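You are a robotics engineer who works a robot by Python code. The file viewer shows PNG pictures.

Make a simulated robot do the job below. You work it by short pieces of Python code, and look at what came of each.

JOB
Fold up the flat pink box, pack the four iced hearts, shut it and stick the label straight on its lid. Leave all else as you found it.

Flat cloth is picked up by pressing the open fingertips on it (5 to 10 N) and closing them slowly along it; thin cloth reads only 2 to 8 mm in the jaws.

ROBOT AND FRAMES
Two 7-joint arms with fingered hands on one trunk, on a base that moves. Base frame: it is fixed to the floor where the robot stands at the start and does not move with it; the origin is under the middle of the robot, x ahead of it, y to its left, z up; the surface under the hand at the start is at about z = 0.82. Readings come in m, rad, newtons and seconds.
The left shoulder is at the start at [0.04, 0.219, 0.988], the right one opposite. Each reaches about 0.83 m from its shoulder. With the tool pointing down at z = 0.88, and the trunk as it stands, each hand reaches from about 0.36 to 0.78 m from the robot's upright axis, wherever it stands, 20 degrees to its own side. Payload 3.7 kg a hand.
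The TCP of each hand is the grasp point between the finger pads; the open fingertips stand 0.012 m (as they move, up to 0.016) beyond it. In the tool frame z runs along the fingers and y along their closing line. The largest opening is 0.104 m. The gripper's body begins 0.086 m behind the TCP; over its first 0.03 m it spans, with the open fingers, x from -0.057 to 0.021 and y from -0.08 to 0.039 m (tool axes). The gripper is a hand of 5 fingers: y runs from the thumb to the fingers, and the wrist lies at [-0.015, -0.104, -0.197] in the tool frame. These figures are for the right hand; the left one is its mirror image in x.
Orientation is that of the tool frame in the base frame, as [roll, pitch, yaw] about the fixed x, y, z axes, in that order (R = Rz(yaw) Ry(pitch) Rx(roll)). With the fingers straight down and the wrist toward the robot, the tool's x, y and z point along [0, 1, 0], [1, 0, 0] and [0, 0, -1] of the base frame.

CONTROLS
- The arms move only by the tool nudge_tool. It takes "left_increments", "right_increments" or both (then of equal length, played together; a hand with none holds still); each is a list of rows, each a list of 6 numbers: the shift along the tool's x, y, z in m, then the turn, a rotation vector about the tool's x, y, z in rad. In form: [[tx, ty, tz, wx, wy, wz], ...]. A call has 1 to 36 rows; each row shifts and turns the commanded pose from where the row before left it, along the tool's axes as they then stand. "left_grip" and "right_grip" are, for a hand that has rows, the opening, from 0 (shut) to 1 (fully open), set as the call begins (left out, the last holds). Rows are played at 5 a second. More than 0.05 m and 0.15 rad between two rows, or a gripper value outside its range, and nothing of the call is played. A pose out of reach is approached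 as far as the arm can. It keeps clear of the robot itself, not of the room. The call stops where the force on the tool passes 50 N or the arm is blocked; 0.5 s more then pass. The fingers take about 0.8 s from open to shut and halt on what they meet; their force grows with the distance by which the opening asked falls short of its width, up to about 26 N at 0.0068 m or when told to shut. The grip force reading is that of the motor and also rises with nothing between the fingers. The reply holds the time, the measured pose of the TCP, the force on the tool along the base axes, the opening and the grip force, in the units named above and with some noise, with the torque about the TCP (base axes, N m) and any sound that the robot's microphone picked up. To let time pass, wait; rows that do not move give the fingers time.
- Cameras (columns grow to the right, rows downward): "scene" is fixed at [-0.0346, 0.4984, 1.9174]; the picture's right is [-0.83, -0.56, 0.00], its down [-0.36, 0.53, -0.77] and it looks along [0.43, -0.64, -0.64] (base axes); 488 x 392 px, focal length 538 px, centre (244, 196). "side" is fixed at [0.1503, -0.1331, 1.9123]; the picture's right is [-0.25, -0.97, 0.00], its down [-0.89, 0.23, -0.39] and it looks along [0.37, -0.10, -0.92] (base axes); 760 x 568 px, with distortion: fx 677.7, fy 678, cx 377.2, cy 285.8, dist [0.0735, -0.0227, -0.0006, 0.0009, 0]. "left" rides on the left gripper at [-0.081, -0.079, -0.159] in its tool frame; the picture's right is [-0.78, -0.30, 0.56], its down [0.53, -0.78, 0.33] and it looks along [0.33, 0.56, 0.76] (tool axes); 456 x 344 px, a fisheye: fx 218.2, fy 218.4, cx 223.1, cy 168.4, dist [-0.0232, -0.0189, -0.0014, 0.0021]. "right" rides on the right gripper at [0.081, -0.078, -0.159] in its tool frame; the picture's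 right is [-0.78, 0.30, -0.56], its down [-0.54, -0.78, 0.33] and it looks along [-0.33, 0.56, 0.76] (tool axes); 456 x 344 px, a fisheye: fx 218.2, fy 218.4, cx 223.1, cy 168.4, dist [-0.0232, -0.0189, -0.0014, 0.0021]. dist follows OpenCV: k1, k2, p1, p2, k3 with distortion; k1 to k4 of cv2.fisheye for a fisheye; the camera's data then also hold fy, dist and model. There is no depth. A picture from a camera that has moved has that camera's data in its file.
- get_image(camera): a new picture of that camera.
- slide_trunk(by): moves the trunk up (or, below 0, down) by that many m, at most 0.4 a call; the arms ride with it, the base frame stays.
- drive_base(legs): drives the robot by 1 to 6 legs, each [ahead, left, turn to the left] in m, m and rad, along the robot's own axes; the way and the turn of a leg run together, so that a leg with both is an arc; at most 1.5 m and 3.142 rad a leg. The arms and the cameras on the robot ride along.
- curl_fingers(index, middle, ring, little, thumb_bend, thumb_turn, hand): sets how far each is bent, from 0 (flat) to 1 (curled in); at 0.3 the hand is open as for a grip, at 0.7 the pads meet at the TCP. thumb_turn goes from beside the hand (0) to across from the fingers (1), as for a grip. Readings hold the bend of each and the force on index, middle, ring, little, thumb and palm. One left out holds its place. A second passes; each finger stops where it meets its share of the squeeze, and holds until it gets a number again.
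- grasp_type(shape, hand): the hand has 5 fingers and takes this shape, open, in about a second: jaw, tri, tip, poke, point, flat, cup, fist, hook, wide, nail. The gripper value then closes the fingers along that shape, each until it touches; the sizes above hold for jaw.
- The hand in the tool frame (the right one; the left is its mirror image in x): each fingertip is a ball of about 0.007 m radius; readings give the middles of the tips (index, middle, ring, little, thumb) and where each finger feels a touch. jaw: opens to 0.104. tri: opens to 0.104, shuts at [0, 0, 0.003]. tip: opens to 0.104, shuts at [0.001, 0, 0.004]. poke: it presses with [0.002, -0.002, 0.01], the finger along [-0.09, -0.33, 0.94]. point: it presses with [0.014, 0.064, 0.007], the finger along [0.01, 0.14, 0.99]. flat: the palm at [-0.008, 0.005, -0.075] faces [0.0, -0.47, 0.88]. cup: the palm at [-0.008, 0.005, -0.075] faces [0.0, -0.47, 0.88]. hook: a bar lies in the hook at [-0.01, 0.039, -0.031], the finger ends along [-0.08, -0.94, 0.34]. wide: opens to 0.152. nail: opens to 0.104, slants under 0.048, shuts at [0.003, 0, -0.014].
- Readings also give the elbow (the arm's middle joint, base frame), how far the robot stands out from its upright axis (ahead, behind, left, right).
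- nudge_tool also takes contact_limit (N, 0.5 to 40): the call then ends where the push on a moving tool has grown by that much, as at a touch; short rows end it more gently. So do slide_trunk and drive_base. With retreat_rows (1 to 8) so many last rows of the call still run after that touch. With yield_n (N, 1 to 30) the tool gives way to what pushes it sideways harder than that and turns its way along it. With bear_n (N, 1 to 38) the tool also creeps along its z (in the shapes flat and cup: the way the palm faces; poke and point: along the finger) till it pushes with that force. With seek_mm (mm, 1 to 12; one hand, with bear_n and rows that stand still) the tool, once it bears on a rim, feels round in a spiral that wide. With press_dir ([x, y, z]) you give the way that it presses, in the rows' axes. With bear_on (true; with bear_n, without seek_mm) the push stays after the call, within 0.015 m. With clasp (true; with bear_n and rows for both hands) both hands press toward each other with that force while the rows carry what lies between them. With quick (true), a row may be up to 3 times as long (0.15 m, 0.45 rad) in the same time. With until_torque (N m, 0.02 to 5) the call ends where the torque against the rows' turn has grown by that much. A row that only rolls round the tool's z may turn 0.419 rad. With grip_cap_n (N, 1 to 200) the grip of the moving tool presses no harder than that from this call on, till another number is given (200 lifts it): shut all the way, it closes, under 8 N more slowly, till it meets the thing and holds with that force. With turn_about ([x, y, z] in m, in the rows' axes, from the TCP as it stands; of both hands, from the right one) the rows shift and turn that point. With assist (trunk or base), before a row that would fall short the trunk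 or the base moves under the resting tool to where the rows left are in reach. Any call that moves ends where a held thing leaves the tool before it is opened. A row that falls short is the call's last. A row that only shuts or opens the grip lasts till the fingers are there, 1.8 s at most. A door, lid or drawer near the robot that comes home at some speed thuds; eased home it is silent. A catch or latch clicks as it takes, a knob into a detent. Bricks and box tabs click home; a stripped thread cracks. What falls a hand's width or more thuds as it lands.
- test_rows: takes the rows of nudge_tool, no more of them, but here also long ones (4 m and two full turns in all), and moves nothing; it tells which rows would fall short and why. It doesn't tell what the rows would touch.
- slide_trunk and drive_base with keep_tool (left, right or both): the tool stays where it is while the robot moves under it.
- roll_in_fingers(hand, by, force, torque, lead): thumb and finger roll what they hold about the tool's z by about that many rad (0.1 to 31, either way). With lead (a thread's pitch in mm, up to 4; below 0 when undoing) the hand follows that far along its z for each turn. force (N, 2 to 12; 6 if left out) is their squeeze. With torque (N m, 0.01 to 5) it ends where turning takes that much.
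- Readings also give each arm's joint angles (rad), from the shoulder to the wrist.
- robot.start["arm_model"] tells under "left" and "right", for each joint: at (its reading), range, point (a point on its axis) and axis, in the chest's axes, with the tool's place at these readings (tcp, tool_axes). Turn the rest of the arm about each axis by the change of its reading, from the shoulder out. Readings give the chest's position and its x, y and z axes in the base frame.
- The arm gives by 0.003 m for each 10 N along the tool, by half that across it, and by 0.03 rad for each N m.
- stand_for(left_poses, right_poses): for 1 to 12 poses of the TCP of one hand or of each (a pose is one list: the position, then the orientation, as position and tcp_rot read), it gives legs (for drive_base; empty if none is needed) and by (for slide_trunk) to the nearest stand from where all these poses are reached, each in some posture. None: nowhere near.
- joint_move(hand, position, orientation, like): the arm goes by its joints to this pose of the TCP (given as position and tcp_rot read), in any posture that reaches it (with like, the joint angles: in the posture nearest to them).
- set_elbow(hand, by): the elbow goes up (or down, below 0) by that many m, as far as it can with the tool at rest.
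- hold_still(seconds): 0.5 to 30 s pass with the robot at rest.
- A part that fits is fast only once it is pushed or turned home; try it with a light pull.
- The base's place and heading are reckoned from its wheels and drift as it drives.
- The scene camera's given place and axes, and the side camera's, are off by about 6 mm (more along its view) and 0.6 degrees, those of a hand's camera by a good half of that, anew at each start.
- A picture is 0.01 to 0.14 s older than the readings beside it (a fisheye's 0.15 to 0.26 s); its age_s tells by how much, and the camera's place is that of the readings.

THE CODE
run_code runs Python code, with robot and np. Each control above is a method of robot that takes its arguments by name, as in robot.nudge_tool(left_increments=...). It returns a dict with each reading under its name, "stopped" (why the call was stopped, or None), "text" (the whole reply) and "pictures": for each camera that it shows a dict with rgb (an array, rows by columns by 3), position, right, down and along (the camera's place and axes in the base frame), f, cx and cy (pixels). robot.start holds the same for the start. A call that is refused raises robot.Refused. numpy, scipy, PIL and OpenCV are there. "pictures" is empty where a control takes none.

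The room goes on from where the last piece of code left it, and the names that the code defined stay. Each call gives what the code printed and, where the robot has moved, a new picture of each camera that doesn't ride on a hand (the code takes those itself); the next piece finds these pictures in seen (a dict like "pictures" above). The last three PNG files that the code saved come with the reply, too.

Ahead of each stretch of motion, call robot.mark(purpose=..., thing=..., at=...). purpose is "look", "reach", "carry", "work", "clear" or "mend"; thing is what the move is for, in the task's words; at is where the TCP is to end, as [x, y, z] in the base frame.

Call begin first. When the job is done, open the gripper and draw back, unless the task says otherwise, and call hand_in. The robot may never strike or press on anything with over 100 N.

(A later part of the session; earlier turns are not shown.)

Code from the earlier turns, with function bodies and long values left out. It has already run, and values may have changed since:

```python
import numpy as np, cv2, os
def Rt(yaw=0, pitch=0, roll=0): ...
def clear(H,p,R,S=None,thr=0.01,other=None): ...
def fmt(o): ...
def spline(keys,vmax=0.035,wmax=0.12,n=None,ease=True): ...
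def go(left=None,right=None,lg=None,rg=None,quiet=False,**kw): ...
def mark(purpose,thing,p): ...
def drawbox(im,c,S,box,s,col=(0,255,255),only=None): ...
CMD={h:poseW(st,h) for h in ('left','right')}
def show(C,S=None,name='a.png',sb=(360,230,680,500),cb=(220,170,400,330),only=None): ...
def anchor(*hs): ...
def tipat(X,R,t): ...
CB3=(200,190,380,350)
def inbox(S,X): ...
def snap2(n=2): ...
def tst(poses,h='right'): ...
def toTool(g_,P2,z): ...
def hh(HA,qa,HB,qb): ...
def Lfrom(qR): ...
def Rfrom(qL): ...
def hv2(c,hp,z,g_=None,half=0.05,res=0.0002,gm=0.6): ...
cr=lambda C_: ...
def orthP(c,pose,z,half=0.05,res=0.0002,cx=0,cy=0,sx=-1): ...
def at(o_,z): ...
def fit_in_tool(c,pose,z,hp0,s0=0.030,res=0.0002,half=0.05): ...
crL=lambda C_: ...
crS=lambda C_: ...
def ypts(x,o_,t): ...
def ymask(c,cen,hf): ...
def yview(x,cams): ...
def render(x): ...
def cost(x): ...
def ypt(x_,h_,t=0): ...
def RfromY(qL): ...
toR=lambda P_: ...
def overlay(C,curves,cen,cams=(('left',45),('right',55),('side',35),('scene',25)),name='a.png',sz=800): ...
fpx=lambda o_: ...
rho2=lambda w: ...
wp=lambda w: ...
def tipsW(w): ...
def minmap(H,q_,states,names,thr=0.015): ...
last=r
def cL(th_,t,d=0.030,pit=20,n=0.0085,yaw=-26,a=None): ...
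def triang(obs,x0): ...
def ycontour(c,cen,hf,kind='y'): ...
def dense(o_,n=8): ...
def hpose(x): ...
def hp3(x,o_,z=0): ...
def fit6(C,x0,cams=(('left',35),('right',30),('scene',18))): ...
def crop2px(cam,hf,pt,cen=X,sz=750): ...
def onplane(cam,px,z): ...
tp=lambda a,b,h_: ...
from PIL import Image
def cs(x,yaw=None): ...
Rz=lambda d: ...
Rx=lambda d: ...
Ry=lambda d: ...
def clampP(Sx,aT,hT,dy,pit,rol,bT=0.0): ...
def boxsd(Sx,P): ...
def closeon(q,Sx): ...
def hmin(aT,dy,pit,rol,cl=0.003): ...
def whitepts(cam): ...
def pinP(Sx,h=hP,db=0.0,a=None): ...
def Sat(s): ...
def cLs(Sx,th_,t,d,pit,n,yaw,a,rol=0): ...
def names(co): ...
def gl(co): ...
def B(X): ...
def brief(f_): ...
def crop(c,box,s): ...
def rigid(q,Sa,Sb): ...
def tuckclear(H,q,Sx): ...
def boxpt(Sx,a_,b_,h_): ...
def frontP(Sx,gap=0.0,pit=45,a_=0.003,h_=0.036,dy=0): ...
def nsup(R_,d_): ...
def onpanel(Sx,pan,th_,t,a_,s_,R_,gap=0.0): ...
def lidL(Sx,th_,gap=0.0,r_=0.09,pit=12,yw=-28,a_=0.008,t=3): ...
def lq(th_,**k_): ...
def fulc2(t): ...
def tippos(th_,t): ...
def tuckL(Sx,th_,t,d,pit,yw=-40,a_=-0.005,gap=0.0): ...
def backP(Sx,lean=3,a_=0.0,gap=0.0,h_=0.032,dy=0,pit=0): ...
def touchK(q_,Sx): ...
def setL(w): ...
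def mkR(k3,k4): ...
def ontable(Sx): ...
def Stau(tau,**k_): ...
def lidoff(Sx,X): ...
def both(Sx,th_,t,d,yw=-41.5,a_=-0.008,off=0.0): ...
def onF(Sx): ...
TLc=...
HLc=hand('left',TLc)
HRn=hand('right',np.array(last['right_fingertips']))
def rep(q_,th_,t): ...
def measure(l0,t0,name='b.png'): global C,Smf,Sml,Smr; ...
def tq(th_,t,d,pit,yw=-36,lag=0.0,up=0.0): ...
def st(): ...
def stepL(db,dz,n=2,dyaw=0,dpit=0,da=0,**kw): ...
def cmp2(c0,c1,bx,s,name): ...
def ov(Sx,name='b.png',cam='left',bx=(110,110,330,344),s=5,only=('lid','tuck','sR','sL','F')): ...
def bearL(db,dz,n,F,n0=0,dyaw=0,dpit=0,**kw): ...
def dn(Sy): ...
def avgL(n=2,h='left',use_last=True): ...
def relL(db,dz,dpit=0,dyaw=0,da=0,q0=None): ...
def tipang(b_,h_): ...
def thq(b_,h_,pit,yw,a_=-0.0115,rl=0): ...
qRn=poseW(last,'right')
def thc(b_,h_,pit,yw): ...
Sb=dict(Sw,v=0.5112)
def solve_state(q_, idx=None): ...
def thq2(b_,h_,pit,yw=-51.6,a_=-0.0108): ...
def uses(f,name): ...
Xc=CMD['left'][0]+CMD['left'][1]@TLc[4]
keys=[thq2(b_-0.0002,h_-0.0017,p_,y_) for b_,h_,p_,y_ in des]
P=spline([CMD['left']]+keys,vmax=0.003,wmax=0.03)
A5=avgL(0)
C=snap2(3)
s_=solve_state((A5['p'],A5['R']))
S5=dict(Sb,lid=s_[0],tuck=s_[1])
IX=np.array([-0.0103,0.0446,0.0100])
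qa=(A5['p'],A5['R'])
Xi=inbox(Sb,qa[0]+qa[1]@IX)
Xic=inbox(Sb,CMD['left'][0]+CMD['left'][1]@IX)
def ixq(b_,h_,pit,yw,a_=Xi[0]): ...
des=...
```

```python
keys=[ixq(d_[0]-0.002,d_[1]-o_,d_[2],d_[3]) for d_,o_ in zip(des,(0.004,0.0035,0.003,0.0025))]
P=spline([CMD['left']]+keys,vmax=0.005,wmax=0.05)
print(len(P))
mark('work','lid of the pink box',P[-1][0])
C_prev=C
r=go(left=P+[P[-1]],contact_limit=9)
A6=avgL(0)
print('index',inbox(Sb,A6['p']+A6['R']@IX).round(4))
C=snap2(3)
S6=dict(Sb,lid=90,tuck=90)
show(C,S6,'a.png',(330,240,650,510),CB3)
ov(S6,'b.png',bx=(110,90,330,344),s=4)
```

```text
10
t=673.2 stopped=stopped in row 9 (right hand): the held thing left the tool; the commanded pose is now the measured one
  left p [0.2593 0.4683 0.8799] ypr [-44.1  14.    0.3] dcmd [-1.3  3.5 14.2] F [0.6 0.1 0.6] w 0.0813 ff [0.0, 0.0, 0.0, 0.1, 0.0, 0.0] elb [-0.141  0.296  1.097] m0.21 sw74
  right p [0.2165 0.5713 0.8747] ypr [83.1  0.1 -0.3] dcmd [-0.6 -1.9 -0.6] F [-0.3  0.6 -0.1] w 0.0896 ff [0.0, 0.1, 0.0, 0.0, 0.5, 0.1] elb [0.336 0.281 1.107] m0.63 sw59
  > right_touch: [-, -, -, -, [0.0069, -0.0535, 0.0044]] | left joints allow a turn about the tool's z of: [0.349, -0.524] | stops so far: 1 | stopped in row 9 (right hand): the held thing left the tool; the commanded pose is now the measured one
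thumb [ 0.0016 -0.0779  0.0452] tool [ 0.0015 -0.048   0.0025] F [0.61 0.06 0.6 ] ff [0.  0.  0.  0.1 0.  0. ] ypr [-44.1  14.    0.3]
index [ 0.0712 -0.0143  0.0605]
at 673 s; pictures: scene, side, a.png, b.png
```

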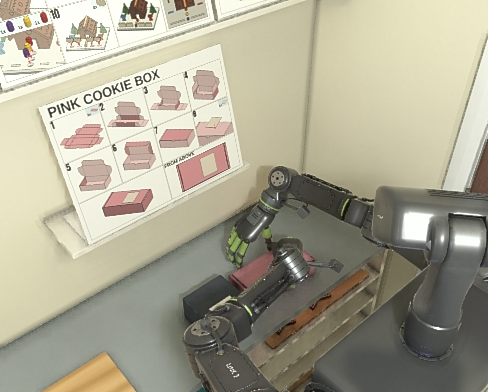

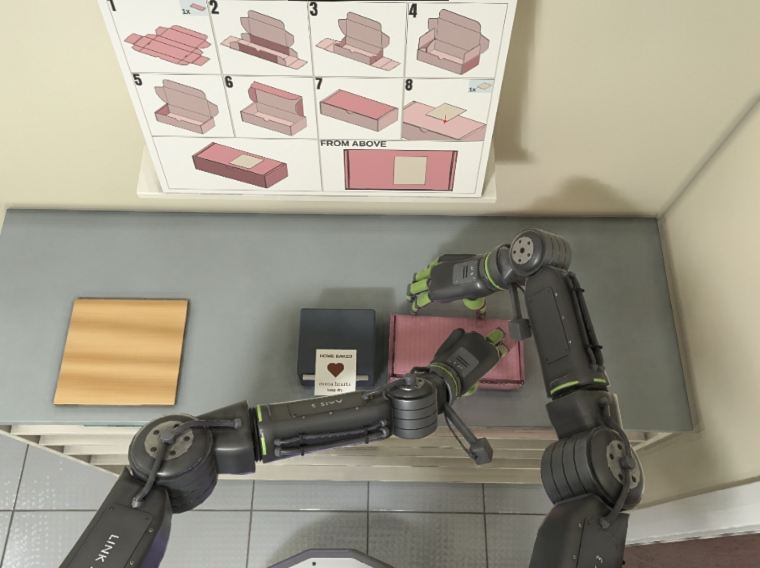

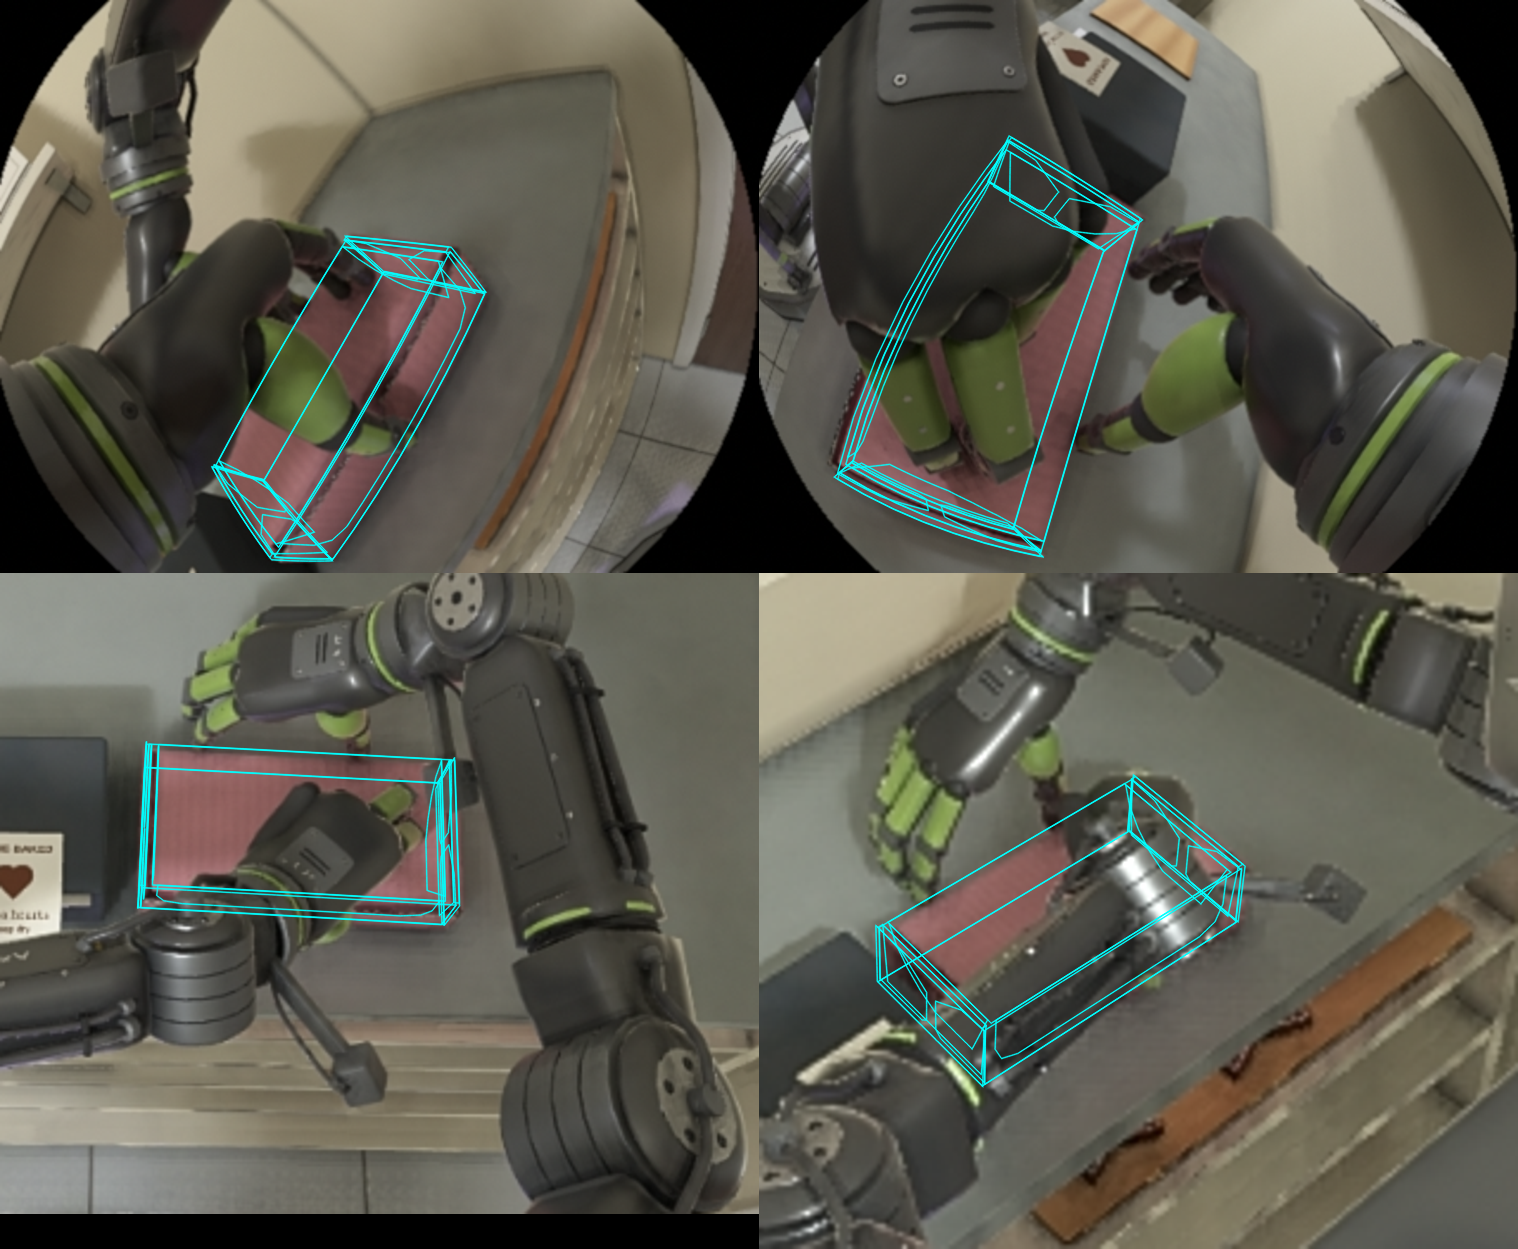

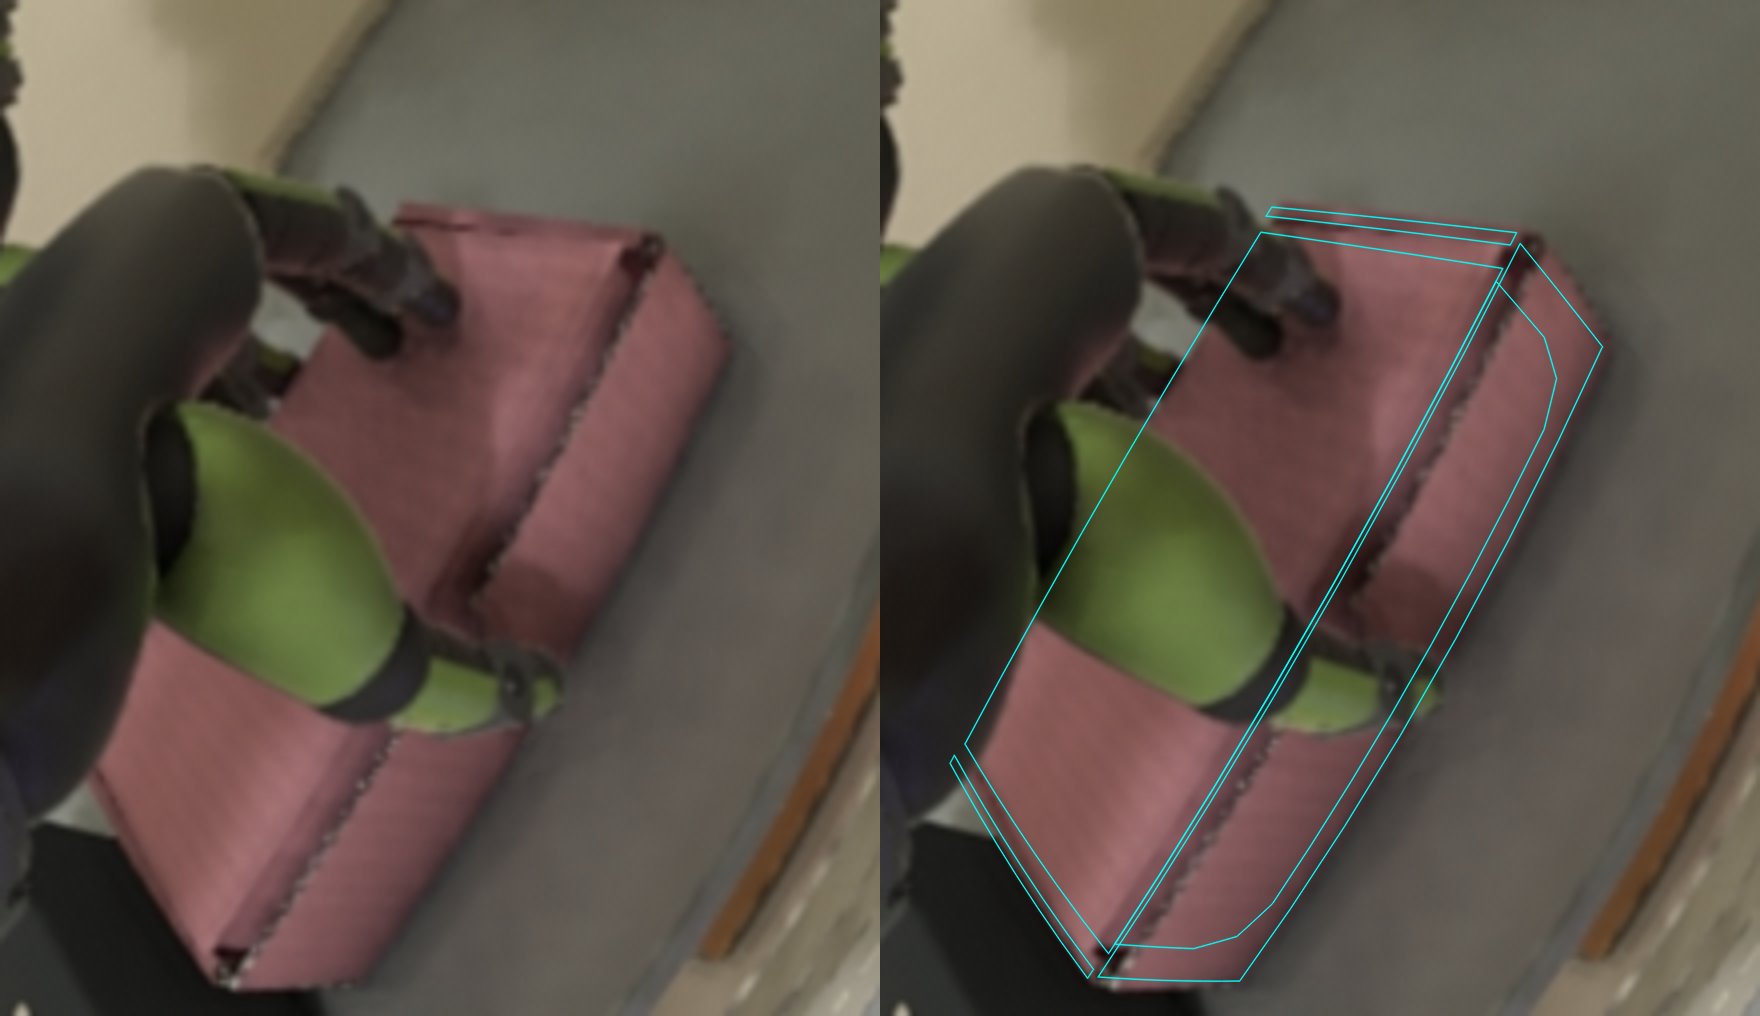

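```python
anchor('left','right')
P=[relL(-0.0003*k,-0.0025*k) for k in range(1,6)]+[relL(-0.0016,-0.014)]
mark('work','lid of the pink box',P[-1][0])
C_prev=C
r=go(left=P+[P[-1]],contact_limit=6)
A7=avgL(0)
print('index',inbox(Sb,A7['p']+A7['R']@IX).round(4)); print(last['text'][-200:])
C=snap2(3)
cmp2(C_prev['right'],C['right'],(0,80,240,344),4,'a.png')
cmp2(C_prev['left'],C['left'],(110,90,330,344),4,'b.png')
```

```text
t=675.2 stopped=stopped in row 7 (left hand): the force on the tool changed by as much as was asked; the commanded pose now lies on the row's line, as far along as the tool got
  left p [0.2601 0.4684 0.8703] ypr [-44.3  14.9   0.1] dcmd [0.9 1.7 4.4] F [-0.3  0.2  2.3] w 0.08 ff [0.1, 3.0, 0.0, 0.1, 0.0, 0.1] elb [-0.137  0.292  1.088] m0.20 sw73
  right p [0.2163 0.5711 0.8748] ypr [83.1  0.1 -0.3] dcmd [-0.1 -0.2  0.1] F [0.4 0.1 0.5] w 0.0881 ff [0.1, 0.1, 0.0, 0.1, 0.0, 0.0] elb [0.336 0.281 1.107] m0.63 sw59
  > left_touch: [-, [0.0133, 0.0482, 0.0121], -, -, -] | left joints allow a turn about the tool's z of: [0.349, -0.524] | stops so far: 1 | stopped in row 7 (left hand): the force on the tool changed by as much as was asked; the commanded pose now lies on the row's line, as far along as the tool got
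thumb [ 0.0024 -0.0775  0.035 ] tool [ 0.0015 -0.048   0.0025] F [-0.27  0.24  2.3 ] ff [0.1 3.  0.  0.1 0.  0.1] ypr [-44.3  14.9   0.1]
index [ 0.072  -0.0143  0.0515]
[0.0026, -0.0024, 1.0]]
stops so far: 1
stopped in row 7 (left hand): the force on the tool changed by as much as was asked; the commanded pose now lies on the row's line, as far along as the tool got
at 675 s; pictures: scene, side, a.png, b.png
```

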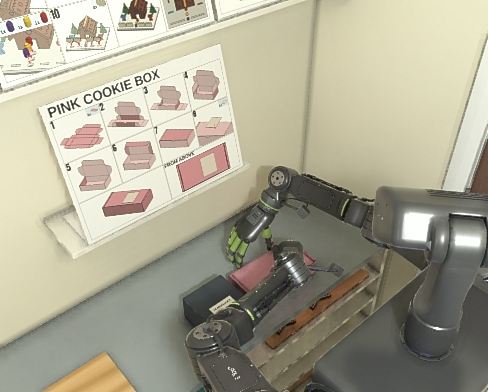

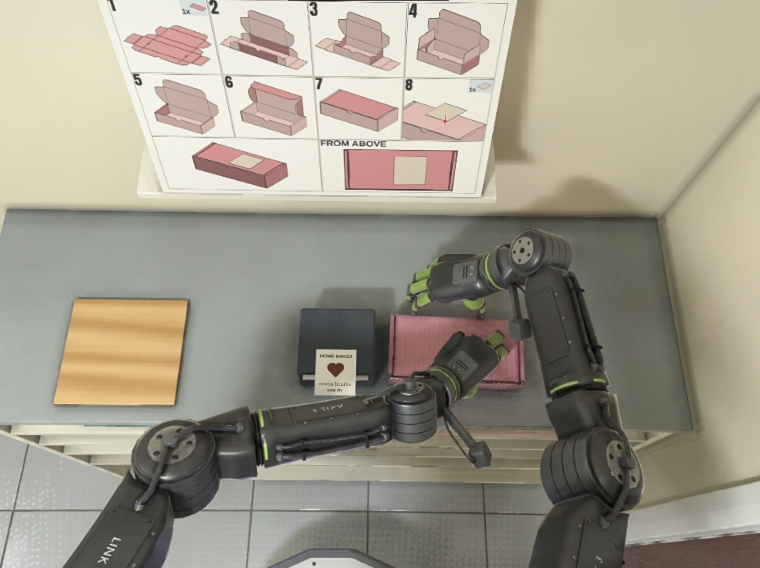

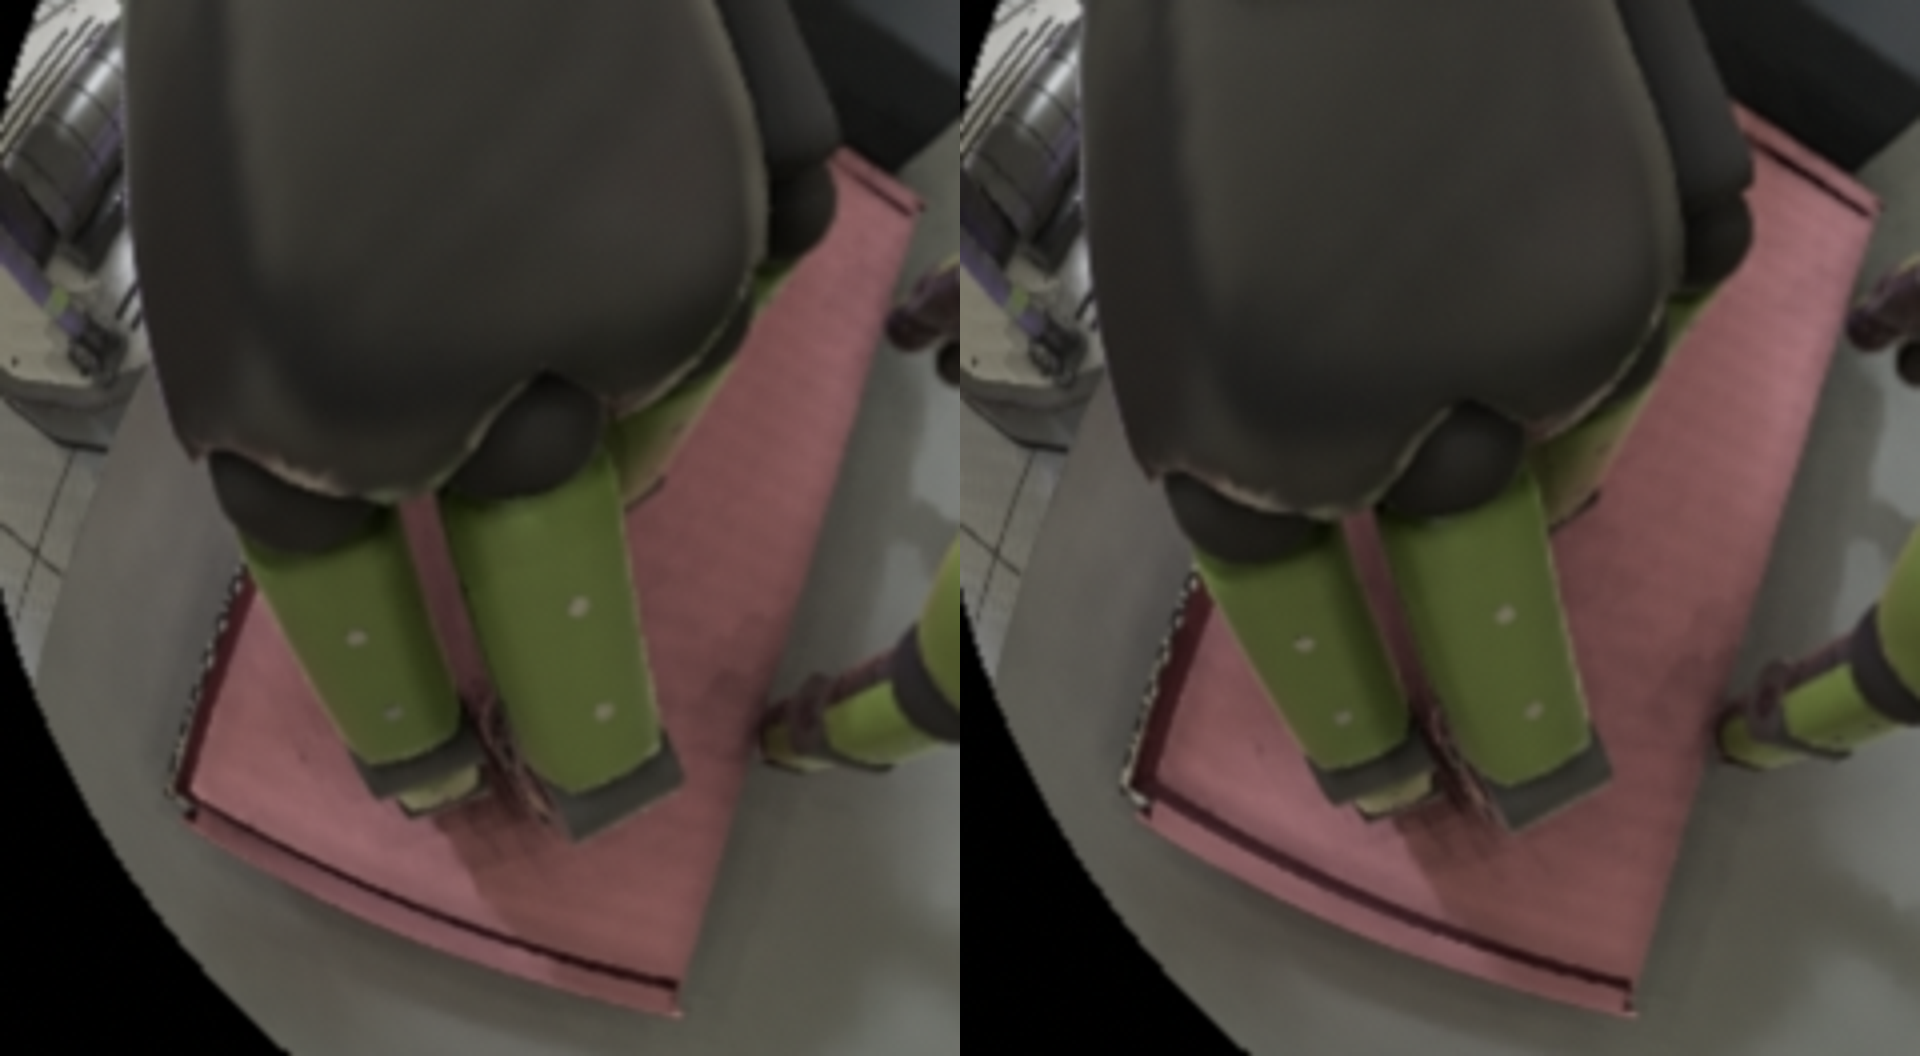

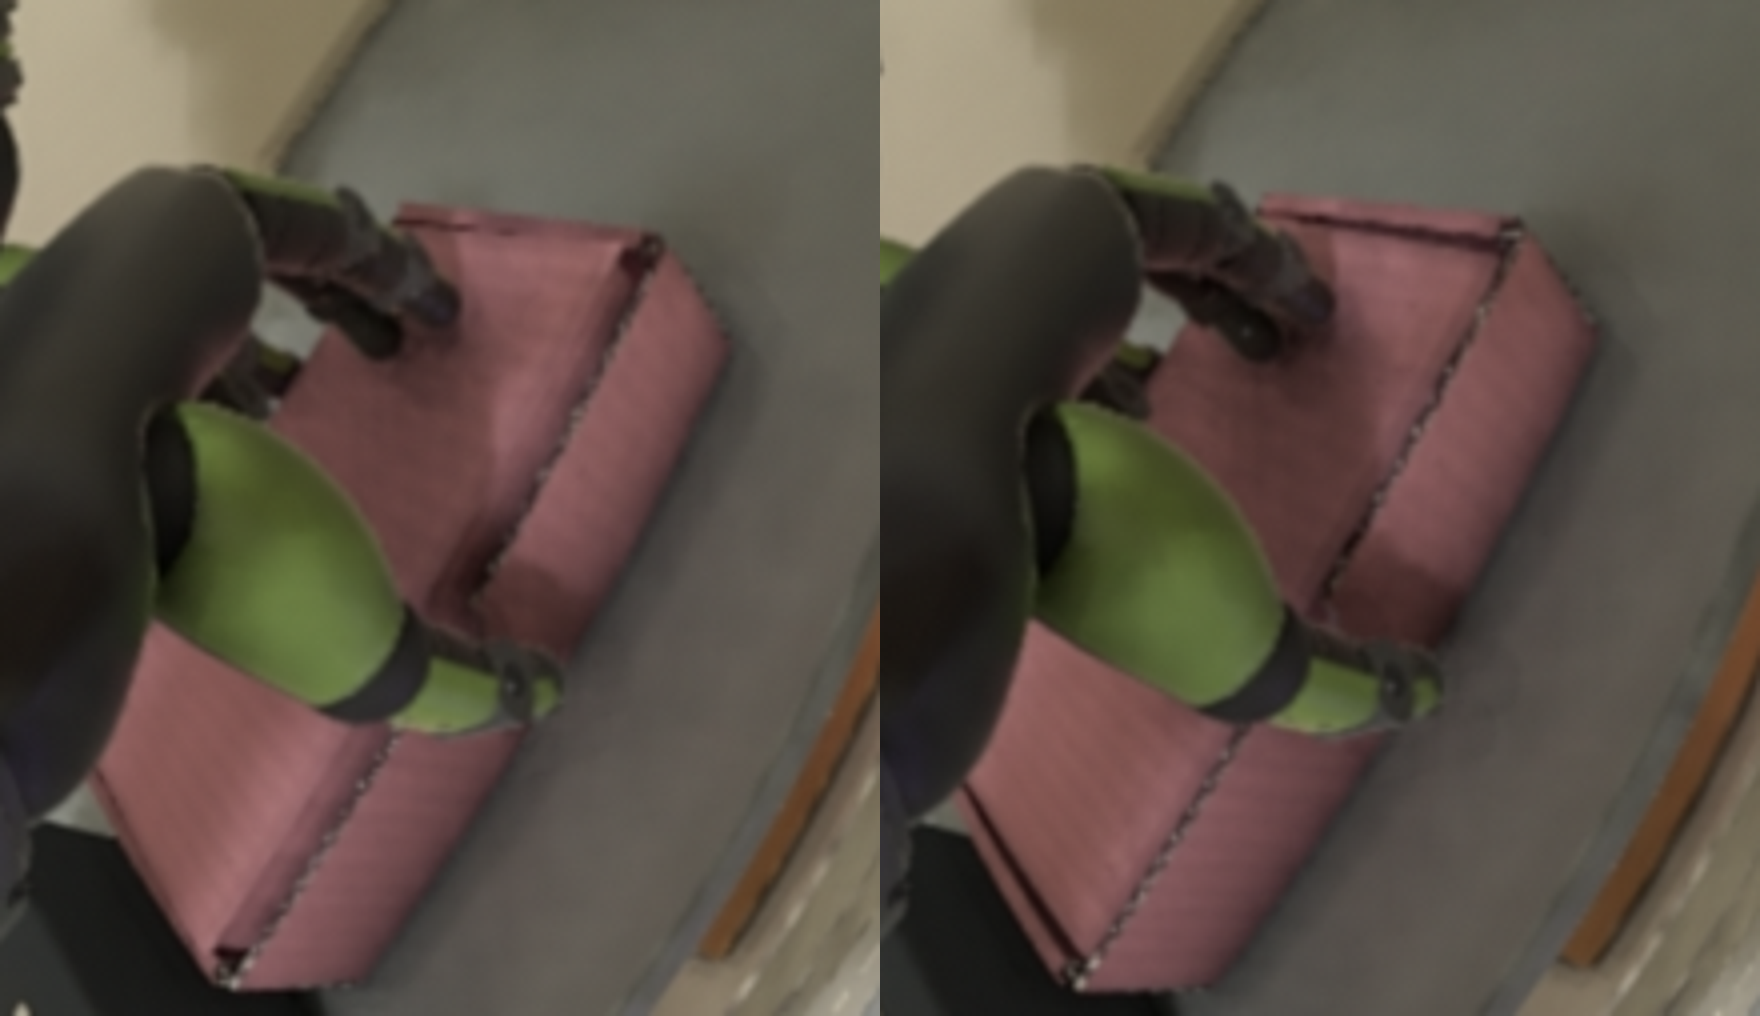

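```python
C=snap2(5)
S7=dict(Sb,v=0.5090,lid=91.5,tuck=88,F=86)
im=[crop(C['right'],(25,225,105,305),10),crop(C['left'],(235,125,315,205),10)]
im2=[x.copy() for x in im]
drawbox(im2[0],C['right'],dict(S7,u=0.2262,v=0.5125,yaw=-3.5),(25,225,105,305),10,only=('lid','sR','F','oR'))
drawbox(im2[1],C['left'],S7,(235,125,315,205),10,only=('lid','sR','F','oR'))
Image.fromarray(np.vstack([np.hstack(im),np.hstack(im2)])).resize((1280,1280)).save('a.png')
ov(S7,'b.png','side',(375,300,535,410),6,only=('lid','sR','sL','F'))
```

```text
at 675 s; pictures: a.png, b.png
```

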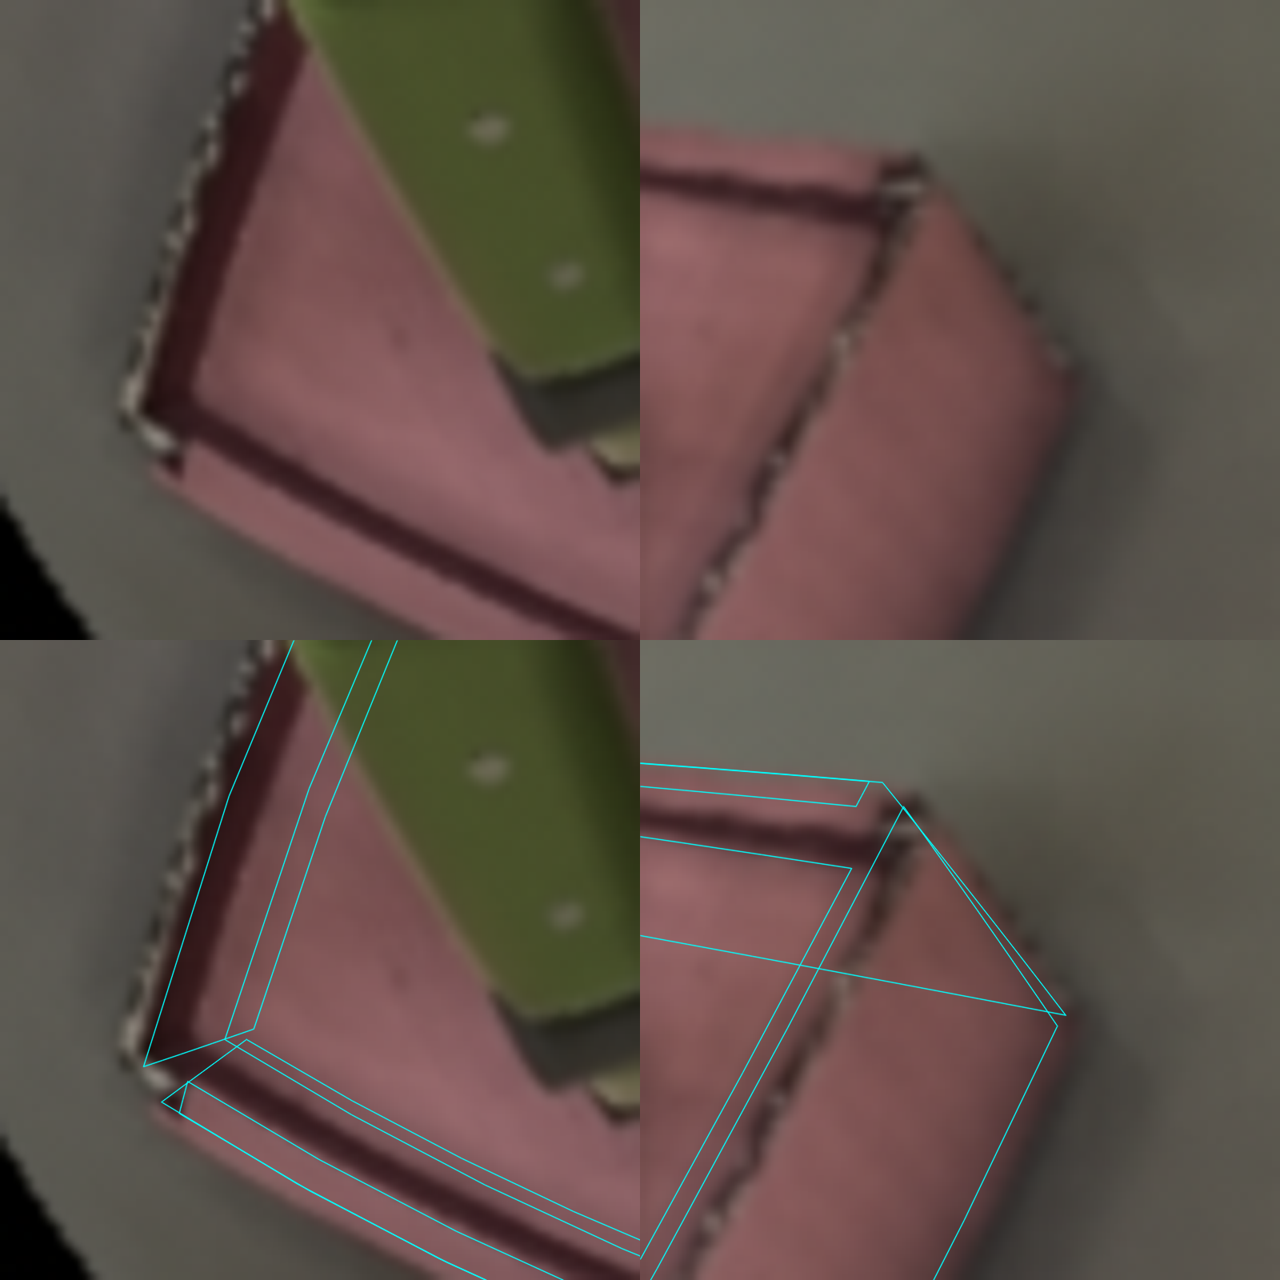

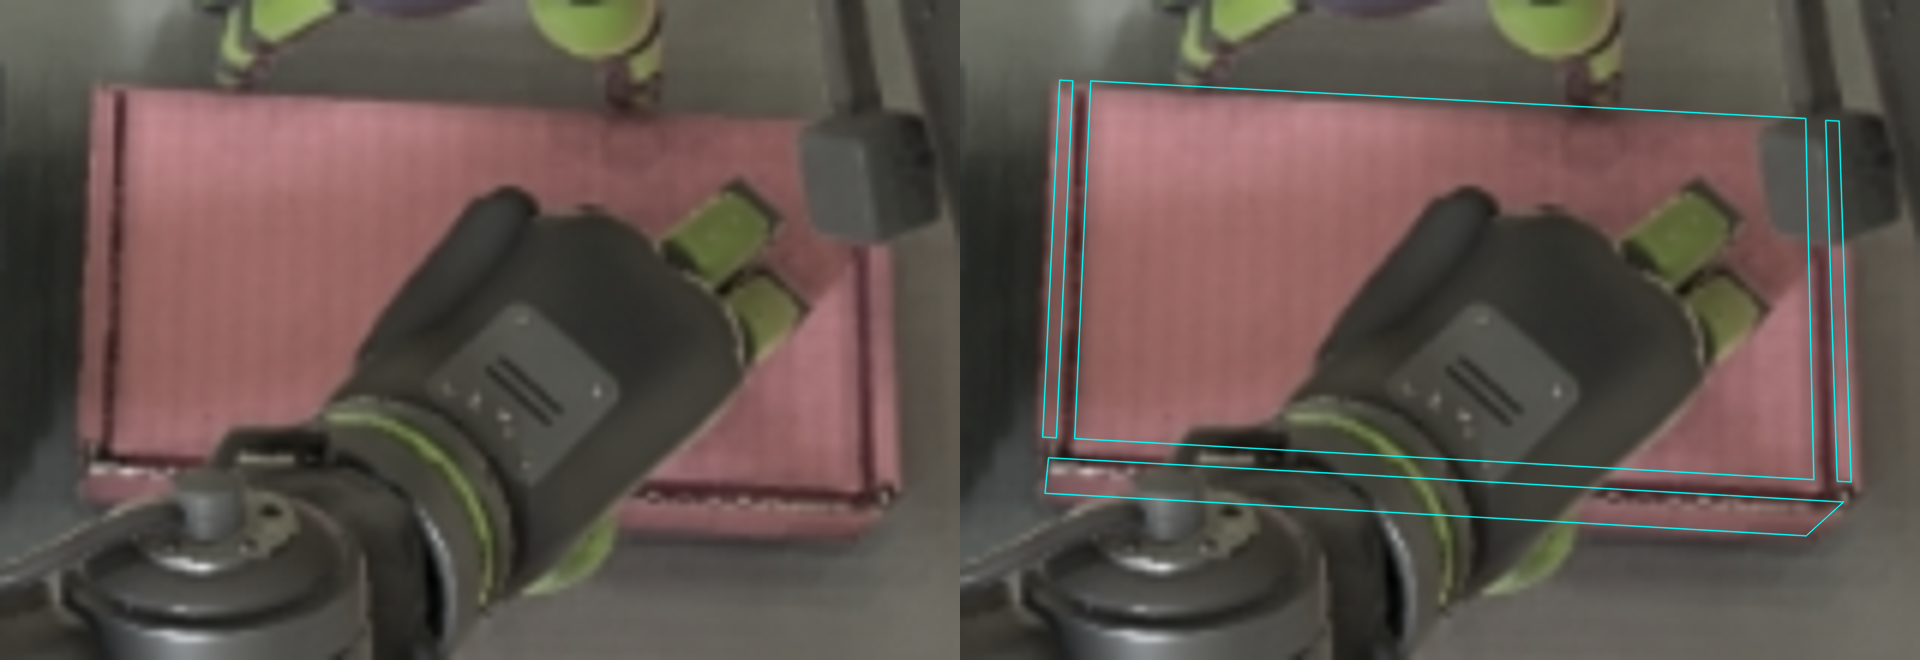

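```python
anchor('left')
P=[relL(0.002,0.0025,da=0.002),relL(0.006,0.004,da=0.006),relL(0.0105,0.0042,da=0.009)]+[relL(0.0105+0.0025*k,0.0042,da=0.010) for k in range(1,8)]
print(hh(HRn,qRn,HLc,P[-1]), inbox(Sb,P[-1][0]+P[-1][1]@TLc[4]))
mark('work','front wall of the pink box',P[-2][0])
C_prev=C
r=go(left=P,contact_limit=6.5)
A8=avgL(0)
C=snap2(3)
cmp2(C_prev['right'],C['right'],(0,80,240,344),4,'a.png')
cmp2(C_prev['left'],C['left'],(110,90,330,344),4,'b.png')
```

```text
(np.float64(9.2), 'thumb1', 'palm') [ 0.0141 -0.0479  0.0377]
t=677.7 stopped=None
  left p [0.2726 0.4923 0.8738] ypr [-44.1  14.2   0.5] dcmd [ 0.9 -3.6 -0. ] F [-0.8 -6.   1.1] w 0.0808 ff [0.0, 0.0, 0.1, 0.0, 5.9, 0.0] elb [-0.115  0.291  1.098] m0.13 sw74
  right p [0.2161 0.5728 0.8757] ypr [83.3  0.  -0.1] dcmd [-0.4  1.5  1. ] F [-0.4  5.2 -0.7] w 0.0869 ff [1.2, 0.0, 0.1, 0.1, 3.7, 0.0] elb [0.341 0.282 1.104] m0.63 sw59
  > left_touch: [-, -, -, -, [0.002, -0.0459, 0.0032]] | right_touch: [[0.0111, 0.0512, 0.0047], -, -, -, [0.0024, -0.0533, 0.0053]] | left joints allow a turn about the tool's z of: [0.349, -0.349] | stops so far: 1
thumb [ 0.0143 -0.058   0.038 ] tool [-0.0018 -0.0513  0.0027] F [-0.78 -6.    1.1 ] ff [0.  0.  0.1 0.  5.9 0. ] ypr [-44.1  14.2   0.5]
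touch [ 0.015  -0.0515  0.0388] rel [0.7 6.5 0.8] normal elev 7 force elev -10
at 678 s; pictures: scene, side, a.png, b.png
```

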